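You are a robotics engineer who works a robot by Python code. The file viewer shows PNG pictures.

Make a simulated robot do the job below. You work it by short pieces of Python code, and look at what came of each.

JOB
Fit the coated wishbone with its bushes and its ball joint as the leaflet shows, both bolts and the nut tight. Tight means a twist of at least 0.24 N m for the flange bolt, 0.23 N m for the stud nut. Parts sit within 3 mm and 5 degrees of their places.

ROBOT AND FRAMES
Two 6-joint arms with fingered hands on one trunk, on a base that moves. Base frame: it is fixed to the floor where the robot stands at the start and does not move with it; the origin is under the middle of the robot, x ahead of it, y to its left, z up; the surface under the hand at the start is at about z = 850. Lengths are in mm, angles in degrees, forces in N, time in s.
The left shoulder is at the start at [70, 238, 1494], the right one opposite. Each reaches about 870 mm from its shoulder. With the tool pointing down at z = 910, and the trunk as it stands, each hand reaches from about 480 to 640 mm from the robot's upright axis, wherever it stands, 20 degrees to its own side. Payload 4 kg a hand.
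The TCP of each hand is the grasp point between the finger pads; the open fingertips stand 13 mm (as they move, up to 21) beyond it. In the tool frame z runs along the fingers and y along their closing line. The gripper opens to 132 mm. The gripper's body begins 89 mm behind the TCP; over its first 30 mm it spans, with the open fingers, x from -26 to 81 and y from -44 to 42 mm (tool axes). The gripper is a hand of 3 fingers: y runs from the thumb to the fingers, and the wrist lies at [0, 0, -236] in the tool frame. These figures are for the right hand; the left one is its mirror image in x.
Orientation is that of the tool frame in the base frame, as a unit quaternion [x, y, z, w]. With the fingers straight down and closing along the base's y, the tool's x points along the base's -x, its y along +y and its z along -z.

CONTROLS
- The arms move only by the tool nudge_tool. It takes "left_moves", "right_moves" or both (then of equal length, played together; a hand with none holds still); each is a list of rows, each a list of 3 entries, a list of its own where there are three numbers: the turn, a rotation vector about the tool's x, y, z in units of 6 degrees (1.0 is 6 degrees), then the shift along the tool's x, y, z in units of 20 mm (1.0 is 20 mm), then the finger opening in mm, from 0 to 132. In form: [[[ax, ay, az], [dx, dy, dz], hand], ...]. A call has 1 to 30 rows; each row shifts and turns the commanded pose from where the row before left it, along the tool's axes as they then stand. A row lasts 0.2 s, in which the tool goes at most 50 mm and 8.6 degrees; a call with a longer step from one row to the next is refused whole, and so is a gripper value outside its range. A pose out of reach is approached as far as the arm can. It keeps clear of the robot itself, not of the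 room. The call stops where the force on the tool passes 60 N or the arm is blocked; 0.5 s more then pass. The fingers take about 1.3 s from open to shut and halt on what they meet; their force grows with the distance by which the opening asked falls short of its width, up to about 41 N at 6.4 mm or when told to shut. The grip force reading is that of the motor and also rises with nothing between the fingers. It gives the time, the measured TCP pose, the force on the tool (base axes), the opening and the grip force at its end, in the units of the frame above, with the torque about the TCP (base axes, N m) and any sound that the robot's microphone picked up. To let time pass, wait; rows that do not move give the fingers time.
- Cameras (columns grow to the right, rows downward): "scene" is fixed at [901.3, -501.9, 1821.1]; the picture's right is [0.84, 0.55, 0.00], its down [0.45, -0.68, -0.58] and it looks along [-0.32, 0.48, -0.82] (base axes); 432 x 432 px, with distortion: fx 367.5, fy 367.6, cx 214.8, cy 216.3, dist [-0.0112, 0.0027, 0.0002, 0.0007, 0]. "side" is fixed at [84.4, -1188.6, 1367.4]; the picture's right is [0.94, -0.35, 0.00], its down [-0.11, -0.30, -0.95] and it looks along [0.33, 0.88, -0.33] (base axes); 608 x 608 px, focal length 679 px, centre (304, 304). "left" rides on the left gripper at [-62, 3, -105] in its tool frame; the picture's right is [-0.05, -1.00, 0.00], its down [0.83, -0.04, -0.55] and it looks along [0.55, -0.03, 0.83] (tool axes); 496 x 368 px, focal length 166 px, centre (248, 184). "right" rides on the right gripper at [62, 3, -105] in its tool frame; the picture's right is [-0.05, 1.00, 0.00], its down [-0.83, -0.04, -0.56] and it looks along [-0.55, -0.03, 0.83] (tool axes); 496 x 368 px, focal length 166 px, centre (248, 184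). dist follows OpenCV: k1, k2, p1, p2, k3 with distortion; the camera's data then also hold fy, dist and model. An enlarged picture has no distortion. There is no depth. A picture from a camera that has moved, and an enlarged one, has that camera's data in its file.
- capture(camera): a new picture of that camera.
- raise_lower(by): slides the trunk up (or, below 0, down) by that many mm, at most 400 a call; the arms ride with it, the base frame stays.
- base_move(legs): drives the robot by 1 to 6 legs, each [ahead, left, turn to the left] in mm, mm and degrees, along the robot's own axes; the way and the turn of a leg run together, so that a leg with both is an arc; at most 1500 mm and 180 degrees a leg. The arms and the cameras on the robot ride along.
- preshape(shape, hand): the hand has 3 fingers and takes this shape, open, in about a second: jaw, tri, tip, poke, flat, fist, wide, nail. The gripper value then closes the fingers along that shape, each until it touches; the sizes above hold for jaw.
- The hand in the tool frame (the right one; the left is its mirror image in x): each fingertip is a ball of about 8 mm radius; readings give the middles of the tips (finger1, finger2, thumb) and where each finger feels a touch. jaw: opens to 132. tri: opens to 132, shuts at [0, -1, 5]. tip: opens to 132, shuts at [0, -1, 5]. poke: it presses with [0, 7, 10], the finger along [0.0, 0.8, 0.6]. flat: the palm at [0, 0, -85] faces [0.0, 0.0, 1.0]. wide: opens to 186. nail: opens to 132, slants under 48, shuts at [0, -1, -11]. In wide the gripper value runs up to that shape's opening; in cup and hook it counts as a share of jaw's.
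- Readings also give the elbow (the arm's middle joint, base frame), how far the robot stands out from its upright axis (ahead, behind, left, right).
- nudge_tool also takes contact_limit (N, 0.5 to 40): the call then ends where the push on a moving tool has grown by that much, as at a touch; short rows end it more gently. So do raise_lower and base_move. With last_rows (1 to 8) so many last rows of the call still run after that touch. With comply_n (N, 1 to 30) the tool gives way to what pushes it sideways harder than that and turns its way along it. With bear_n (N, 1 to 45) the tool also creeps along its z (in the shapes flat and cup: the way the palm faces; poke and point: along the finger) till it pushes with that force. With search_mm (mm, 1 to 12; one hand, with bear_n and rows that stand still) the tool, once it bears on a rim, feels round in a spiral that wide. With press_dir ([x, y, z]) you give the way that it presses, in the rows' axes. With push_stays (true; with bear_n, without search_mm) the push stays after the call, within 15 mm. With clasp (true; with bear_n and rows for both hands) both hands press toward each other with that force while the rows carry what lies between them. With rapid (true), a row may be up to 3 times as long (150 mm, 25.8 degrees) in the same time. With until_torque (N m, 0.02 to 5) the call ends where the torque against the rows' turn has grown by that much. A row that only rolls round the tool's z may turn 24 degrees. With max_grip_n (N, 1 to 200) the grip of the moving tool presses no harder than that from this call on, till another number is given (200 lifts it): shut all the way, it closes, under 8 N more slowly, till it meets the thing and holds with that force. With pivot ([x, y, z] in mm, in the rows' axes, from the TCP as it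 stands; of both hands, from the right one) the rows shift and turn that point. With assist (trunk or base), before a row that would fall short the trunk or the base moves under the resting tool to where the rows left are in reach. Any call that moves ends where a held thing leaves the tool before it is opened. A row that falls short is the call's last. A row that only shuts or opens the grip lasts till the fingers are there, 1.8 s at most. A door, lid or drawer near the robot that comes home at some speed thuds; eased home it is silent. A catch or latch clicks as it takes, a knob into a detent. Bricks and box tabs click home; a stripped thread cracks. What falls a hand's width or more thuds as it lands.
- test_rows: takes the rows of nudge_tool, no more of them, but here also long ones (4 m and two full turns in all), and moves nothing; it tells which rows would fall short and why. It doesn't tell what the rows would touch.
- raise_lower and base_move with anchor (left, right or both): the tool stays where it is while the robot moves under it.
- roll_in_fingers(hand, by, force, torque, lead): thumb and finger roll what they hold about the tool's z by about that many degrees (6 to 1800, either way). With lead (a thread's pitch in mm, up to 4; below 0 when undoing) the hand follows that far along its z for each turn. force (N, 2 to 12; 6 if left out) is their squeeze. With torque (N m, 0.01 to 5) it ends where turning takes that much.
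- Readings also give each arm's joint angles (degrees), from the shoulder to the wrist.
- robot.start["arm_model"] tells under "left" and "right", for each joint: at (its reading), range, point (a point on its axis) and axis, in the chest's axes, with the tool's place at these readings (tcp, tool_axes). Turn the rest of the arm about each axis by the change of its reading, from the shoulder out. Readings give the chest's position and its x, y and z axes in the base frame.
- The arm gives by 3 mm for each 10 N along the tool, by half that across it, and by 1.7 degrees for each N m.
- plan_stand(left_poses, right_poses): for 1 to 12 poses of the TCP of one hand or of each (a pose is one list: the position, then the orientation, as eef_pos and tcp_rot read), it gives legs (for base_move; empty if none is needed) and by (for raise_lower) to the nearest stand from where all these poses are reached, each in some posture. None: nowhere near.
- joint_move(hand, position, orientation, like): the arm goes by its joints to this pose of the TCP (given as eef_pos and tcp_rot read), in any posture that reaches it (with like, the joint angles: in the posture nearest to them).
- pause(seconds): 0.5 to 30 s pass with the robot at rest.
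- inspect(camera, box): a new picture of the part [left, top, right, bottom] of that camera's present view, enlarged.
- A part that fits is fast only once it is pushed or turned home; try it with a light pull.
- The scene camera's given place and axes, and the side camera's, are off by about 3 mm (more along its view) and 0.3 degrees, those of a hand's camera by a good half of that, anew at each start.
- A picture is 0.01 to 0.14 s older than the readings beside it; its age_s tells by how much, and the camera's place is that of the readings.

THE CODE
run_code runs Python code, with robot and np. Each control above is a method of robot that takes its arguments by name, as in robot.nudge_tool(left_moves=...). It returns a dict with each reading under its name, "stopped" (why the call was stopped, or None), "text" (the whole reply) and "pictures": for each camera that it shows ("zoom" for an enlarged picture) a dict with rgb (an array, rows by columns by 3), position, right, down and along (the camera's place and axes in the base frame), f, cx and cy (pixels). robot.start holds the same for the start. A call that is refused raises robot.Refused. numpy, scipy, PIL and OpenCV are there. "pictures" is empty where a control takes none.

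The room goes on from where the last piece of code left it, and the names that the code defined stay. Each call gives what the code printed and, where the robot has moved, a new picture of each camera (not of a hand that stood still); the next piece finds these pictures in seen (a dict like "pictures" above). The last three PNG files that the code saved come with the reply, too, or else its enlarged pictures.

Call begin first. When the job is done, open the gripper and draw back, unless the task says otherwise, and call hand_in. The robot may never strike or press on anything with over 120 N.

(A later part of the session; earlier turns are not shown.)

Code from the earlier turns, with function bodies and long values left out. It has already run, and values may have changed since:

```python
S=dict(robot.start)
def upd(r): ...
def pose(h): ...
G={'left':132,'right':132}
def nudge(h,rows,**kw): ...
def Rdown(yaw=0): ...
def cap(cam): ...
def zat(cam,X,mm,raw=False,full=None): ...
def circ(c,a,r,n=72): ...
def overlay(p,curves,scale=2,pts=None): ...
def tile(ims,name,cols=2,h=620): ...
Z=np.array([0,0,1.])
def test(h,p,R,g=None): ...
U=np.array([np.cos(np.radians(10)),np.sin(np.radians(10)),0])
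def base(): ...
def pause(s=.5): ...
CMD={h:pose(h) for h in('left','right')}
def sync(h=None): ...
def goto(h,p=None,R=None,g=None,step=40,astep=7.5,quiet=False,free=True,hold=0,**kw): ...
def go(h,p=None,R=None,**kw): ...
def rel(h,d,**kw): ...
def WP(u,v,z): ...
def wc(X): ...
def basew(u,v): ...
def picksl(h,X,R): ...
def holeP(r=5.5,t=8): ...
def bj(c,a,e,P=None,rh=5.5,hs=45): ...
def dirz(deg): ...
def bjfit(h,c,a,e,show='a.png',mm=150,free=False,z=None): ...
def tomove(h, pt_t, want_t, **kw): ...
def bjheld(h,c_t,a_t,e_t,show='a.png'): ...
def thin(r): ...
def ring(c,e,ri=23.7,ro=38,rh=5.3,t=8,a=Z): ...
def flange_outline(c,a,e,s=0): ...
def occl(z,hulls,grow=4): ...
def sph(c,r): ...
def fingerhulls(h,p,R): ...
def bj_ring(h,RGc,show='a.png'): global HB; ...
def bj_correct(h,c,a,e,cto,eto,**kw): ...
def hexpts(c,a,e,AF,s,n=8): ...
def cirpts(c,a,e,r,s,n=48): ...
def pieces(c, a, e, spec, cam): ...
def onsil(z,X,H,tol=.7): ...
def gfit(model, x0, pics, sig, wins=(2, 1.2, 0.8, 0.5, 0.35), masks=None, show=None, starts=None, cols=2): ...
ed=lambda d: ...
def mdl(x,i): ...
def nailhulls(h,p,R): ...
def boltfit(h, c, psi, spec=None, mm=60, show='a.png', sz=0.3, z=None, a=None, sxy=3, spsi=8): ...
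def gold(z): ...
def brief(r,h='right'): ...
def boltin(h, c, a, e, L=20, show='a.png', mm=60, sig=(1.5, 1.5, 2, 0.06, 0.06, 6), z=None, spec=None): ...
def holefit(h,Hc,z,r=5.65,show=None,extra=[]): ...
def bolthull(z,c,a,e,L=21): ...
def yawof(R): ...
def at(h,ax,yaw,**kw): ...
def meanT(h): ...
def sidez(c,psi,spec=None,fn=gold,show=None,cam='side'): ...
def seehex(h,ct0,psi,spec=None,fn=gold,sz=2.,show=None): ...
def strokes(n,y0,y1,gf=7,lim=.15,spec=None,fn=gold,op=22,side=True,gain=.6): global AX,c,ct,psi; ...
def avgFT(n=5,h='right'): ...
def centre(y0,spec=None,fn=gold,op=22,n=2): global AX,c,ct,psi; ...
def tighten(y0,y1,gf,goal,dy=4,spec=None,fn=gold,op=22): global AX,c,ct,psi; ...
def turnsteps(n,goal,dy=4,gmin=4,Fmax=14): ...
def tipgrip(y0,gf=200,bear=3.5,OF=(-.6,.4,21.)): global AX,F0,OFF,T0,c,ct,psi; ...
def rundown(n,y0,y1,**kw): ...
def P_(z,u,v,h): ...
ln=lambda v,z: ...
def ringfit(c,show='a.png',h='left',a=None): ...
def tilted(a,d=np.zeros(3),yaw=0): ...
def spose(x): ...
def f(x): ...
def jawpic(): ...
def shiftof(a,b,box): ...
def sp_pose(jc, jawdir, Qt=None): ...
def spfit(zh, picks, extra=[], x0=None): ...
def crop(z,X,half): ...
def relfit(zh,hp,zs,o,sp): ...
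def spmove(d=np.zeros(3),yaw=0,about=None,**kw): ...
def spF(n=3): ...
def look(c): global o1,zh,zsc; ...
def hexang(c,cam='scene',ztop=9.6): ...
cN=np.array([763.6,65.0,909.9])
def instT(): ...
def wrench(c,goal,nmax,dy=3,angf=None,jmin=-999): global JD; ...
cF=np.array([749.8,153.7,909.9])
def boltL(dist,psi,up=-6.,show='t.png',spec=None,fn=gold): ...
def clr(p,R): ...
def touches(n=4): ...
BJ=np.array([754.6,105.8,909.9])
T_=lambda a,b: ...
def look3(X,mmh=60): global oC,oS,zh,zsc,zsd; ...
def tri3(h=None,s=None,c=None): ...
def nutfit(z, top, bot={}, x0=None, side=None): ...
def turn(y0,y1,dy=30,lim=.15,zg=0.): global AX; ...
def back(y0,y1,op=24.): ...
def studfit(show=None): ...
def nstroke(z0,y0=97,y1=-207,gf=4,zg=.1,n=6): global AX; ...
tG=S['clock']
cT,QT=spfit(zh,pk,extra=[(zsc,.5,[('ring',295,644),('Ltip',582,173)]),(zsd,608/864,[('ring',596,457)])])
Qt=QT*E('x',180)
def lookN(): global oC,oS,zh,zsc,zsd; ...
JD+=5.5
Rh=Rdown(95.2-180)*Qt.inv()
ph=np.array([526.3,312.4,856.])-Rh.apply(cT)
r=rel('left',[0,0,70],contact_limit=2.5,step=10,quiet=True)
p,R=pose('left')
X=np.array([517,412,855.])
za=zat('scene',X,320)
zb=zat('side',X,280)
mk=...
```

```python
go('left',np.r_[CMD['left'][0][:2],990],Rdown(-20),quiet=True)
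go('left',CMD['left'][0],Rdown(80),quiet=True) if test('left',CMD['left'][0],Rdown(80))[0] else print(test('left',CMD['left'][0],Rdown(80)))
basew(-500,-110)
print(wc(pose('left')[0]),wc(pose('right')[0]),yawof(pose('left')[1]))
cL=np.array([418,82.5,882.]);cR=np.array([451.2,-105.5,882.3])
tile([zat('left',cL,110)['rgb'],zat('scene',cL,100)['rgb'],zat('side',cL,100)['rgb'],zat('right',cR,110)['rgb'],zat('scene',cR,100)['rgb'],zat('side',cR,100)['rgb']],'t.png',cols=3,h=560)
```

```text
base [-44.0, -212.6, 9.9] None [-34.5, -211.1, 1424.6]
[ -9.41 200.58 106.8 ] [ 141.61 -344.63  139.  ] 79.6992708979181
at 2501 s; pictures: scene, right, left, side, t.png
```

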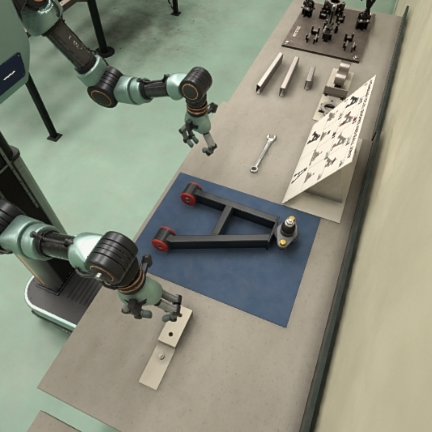

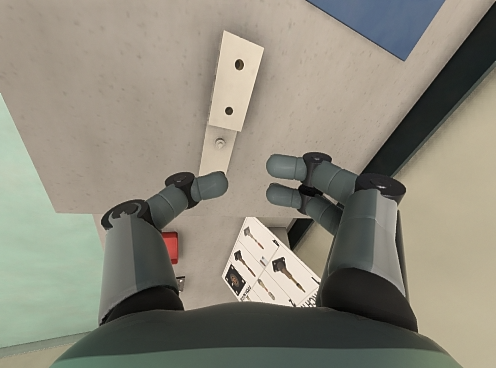

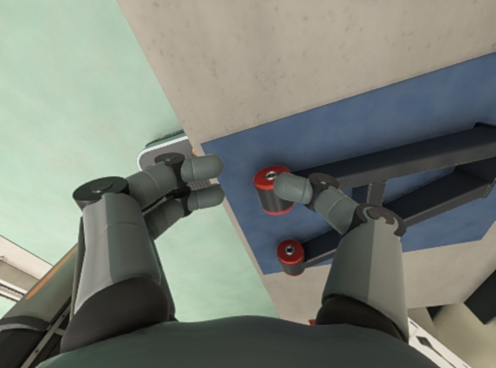

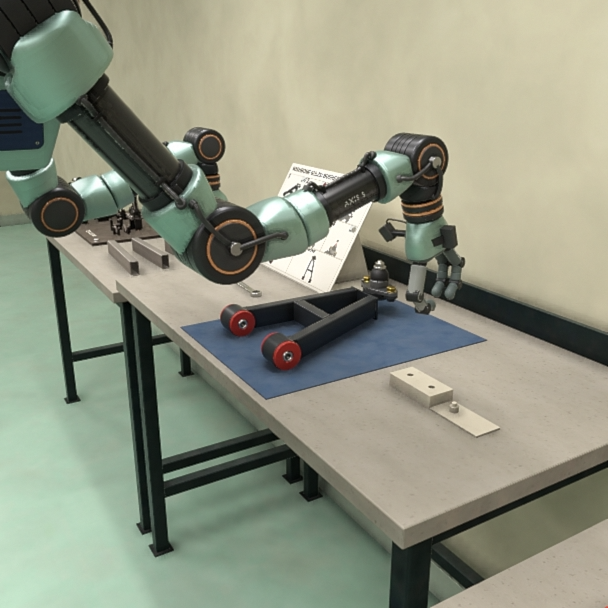

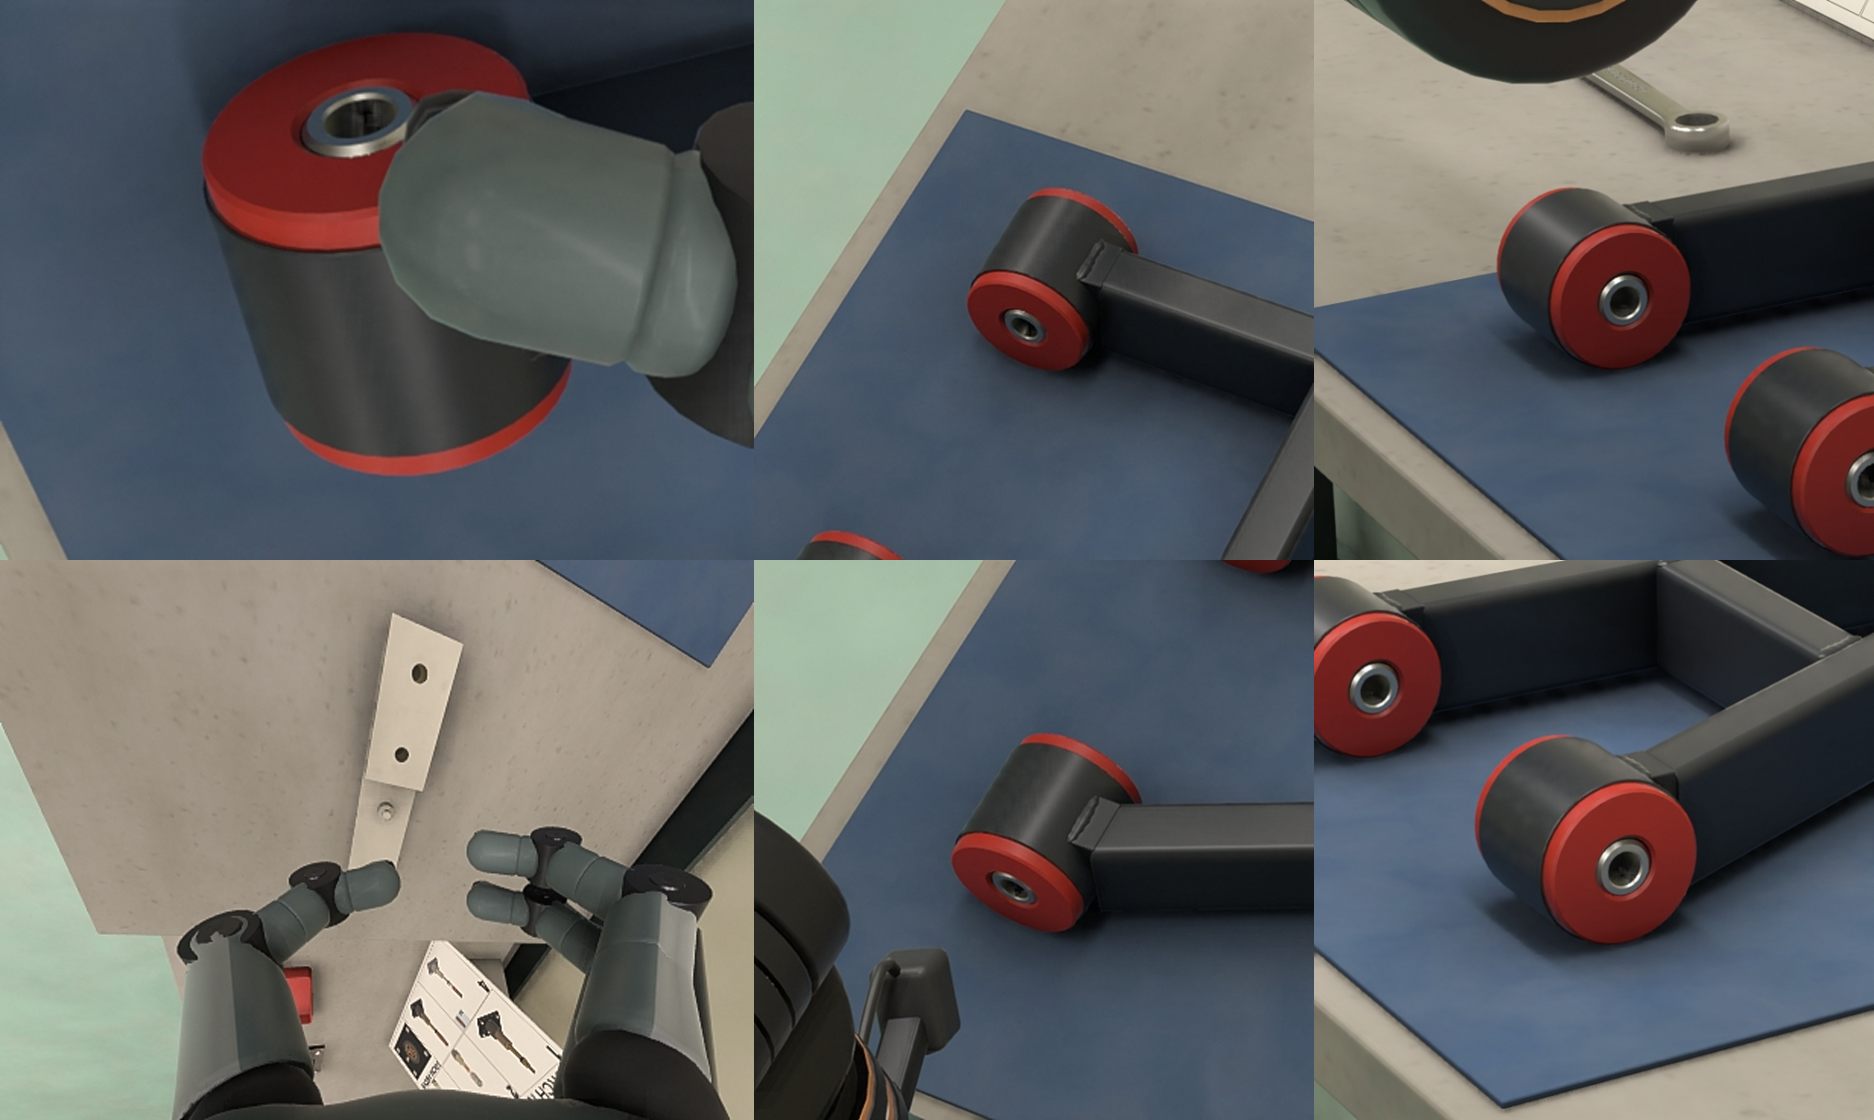

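```python
for h in ('left','right'):
    upd(robot.preshape(shape='jaw',hand=h));G[h]=132.
ims=[zat('left',cL,110)['rgb'],zat('left',cR,110)['rgb']]
b,hd=base();upd(robot.base_move(legs=[[-330.,0.,0.]]));print(S['stopped'],S['robot x, y, heading']);pause(2);sync()
print(wc(pose('left')[0]),wc(pose('right')[0]),S['left_finger_gap'],S['right_finger_gap'])
ims+=[zat('side',BJ+Z*20,90)['rgb'],zat('scene',BJ+Z*20,90)['rgb']]
tile(ims,'t.png',h=600)
s0=robot.start['pictures']
tile([s0['scene']['rgb'],cap('scene')['rgb'],s0['side']['rgb'],cap('side')['rgb']],'a.png',h=760)
print(hexang(cN),hexang(cF))
```

```text
None [-367.5, -271.0, 10.5]
[-346.09  201.36  105.8 ] [-193.04 -342.69  138.1 ] 131.5 132.1
(np.float64(20.839619714326943), array([763.22,  65.1 ])) (np.float64(49.03227833814368), array([748.55, 155.3 ]))
at 2508 s; pictures: scene, right, left, side, t.png, a.png
```

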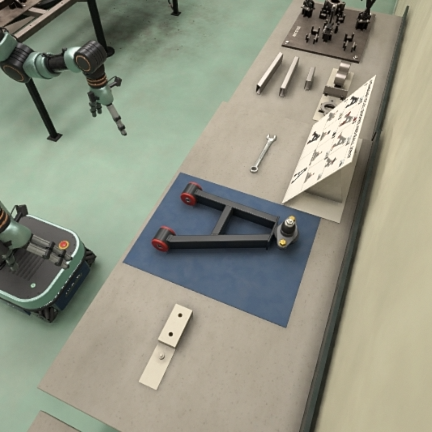

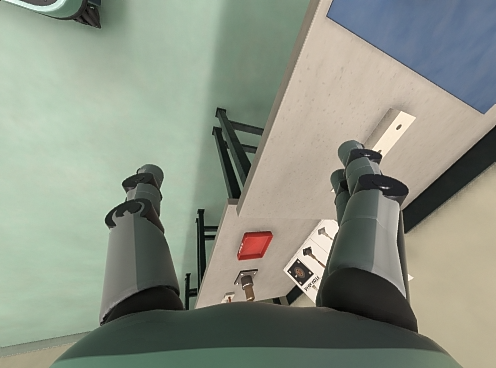

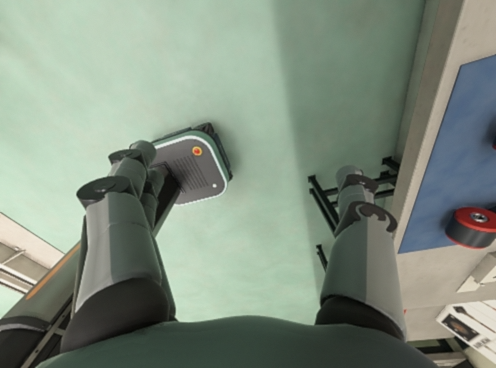

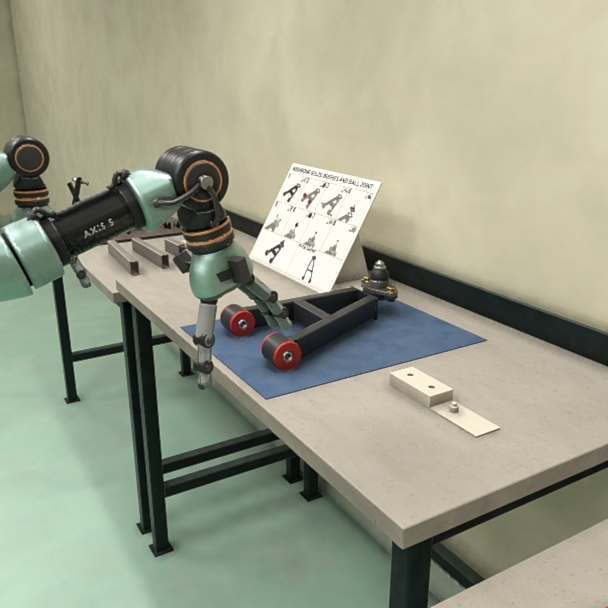

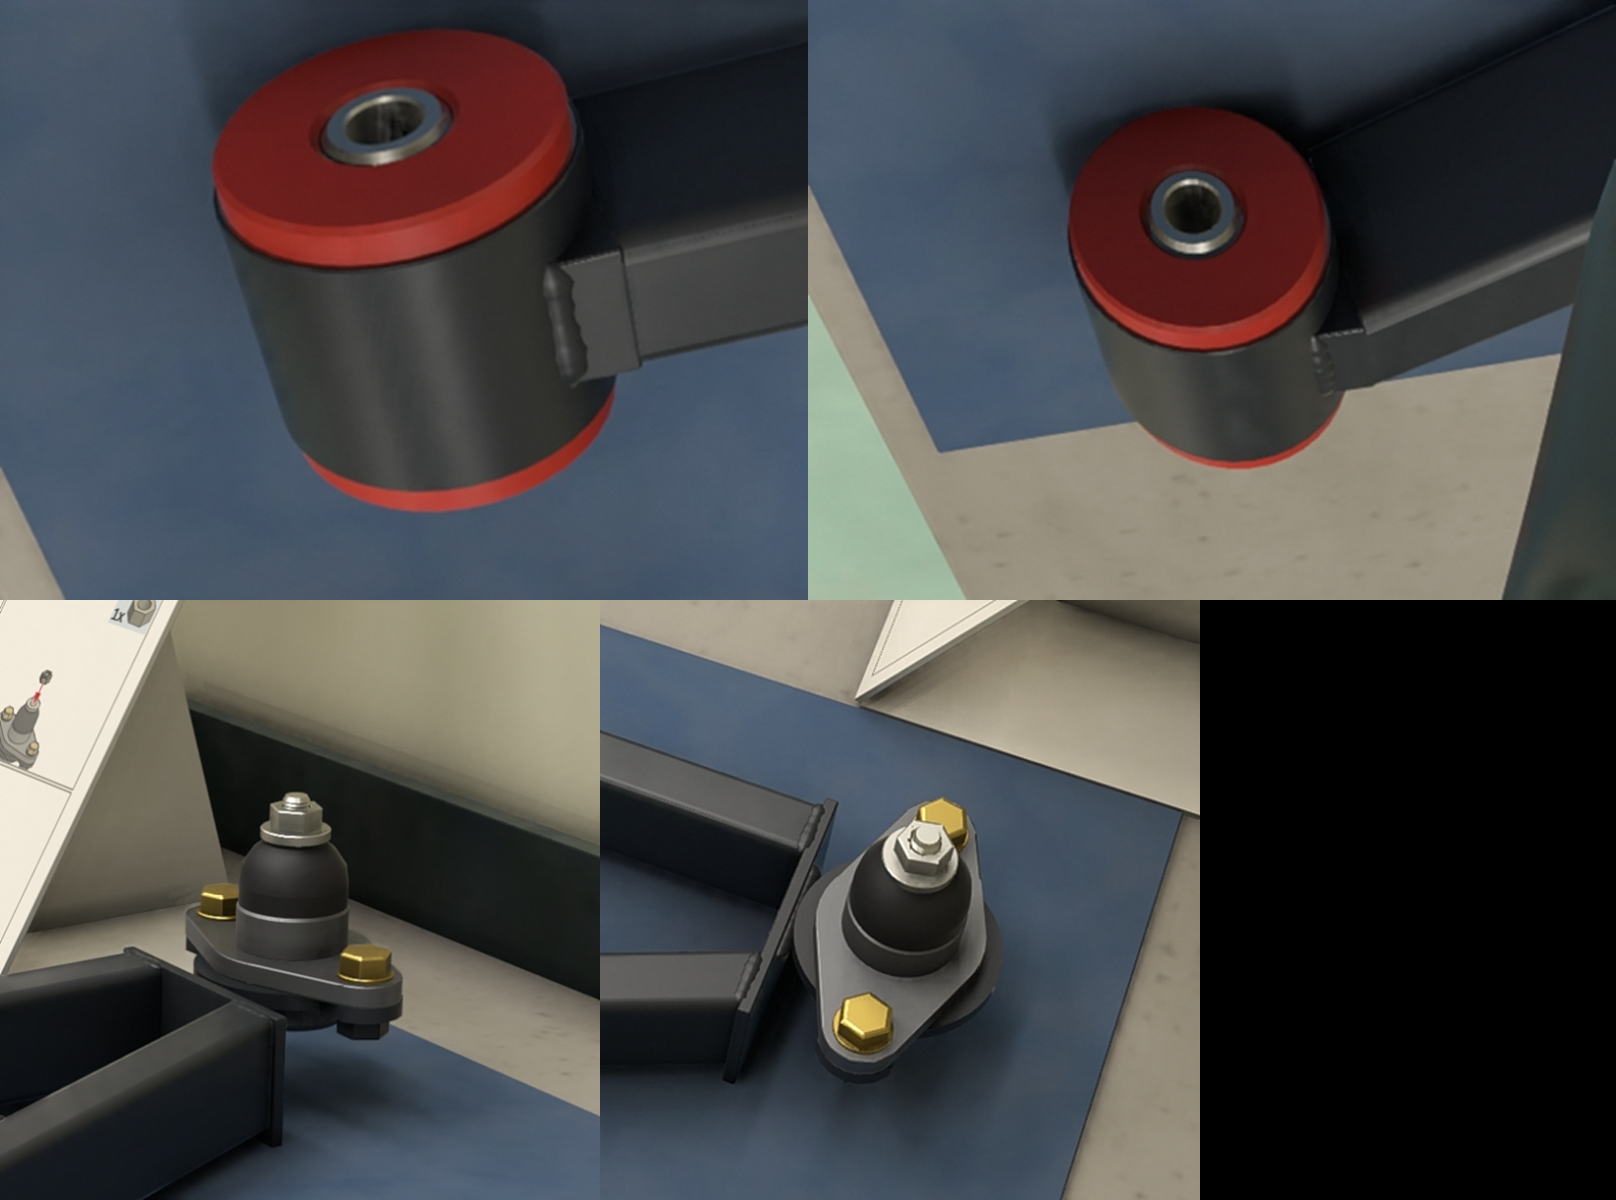

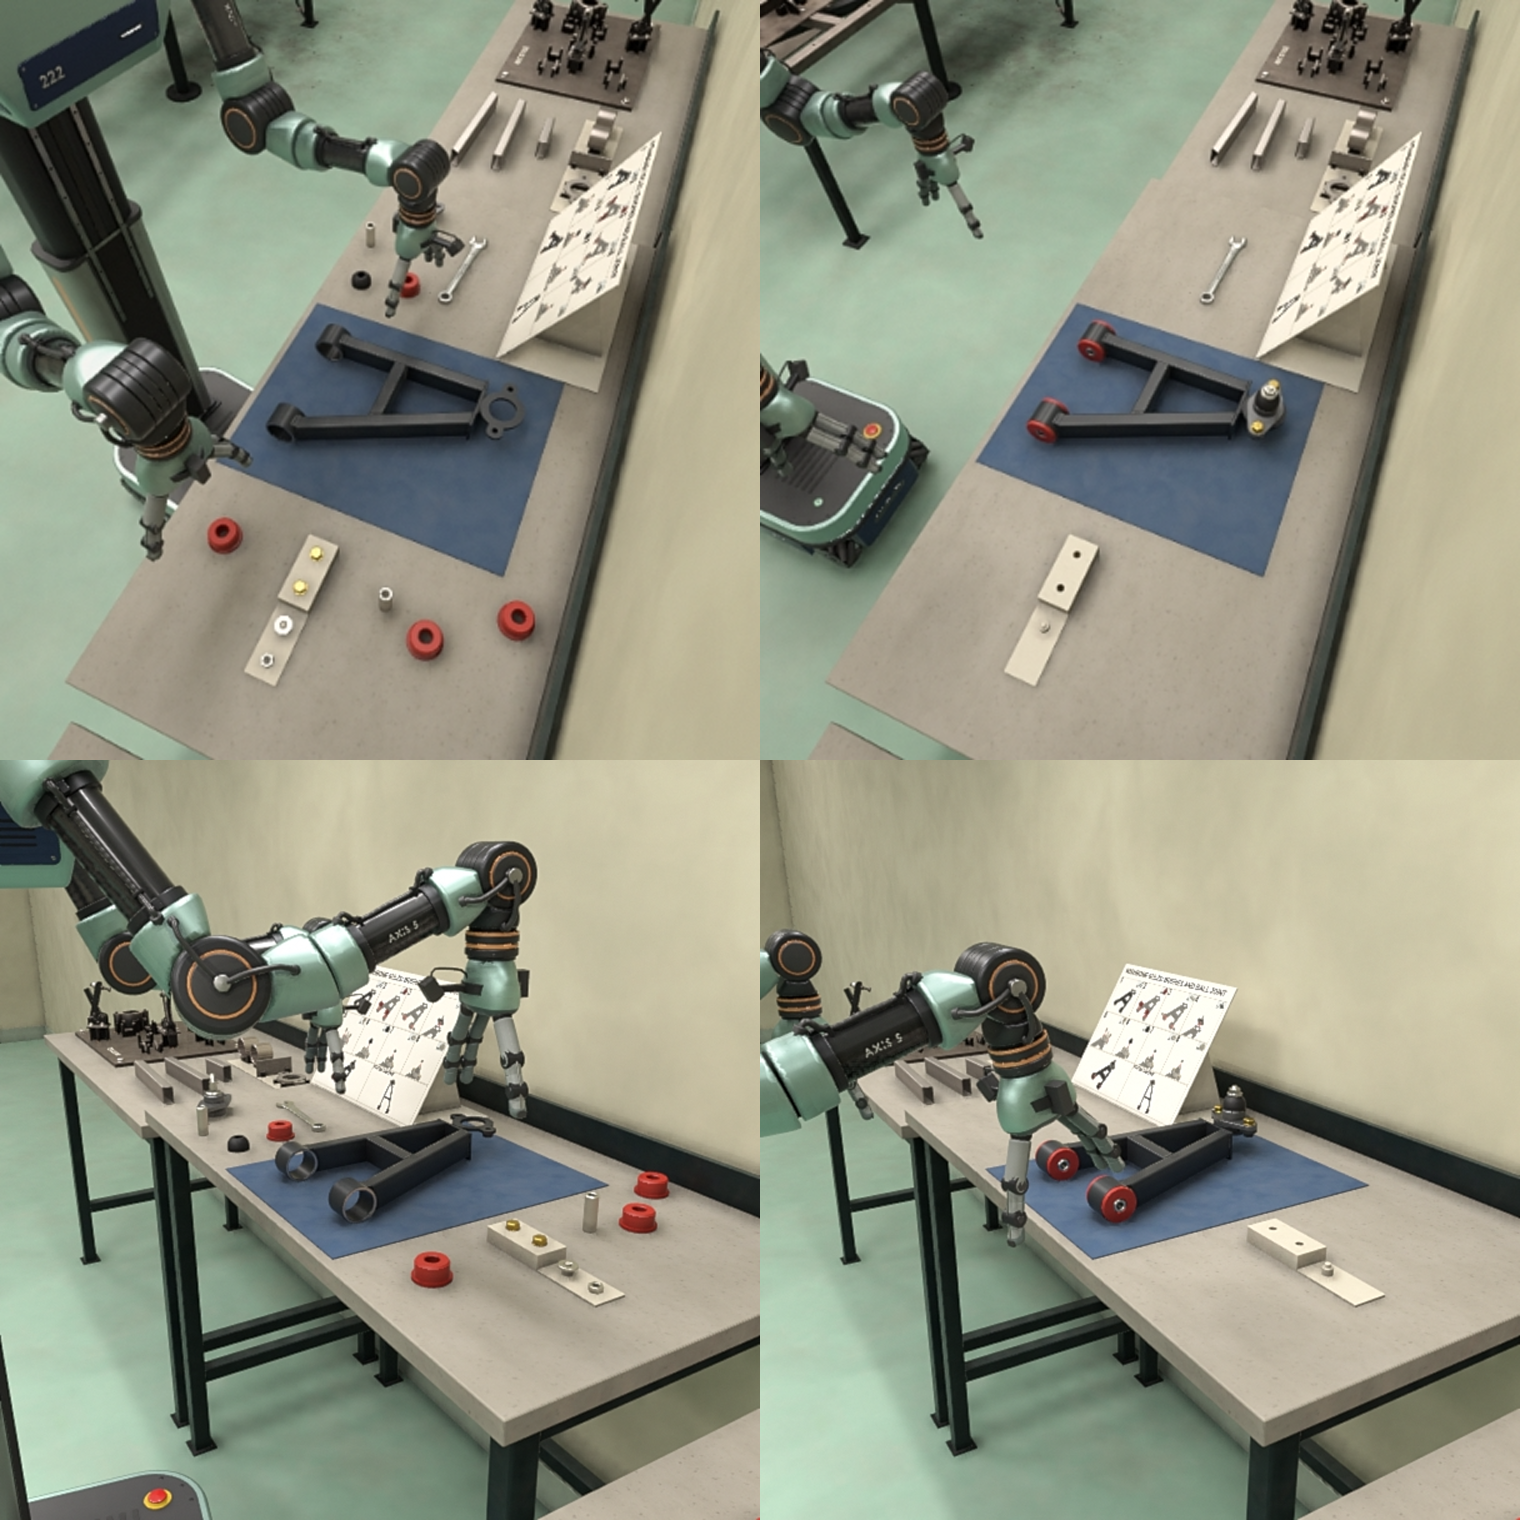

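Request:
hand_in()

```text
Handed in.
```

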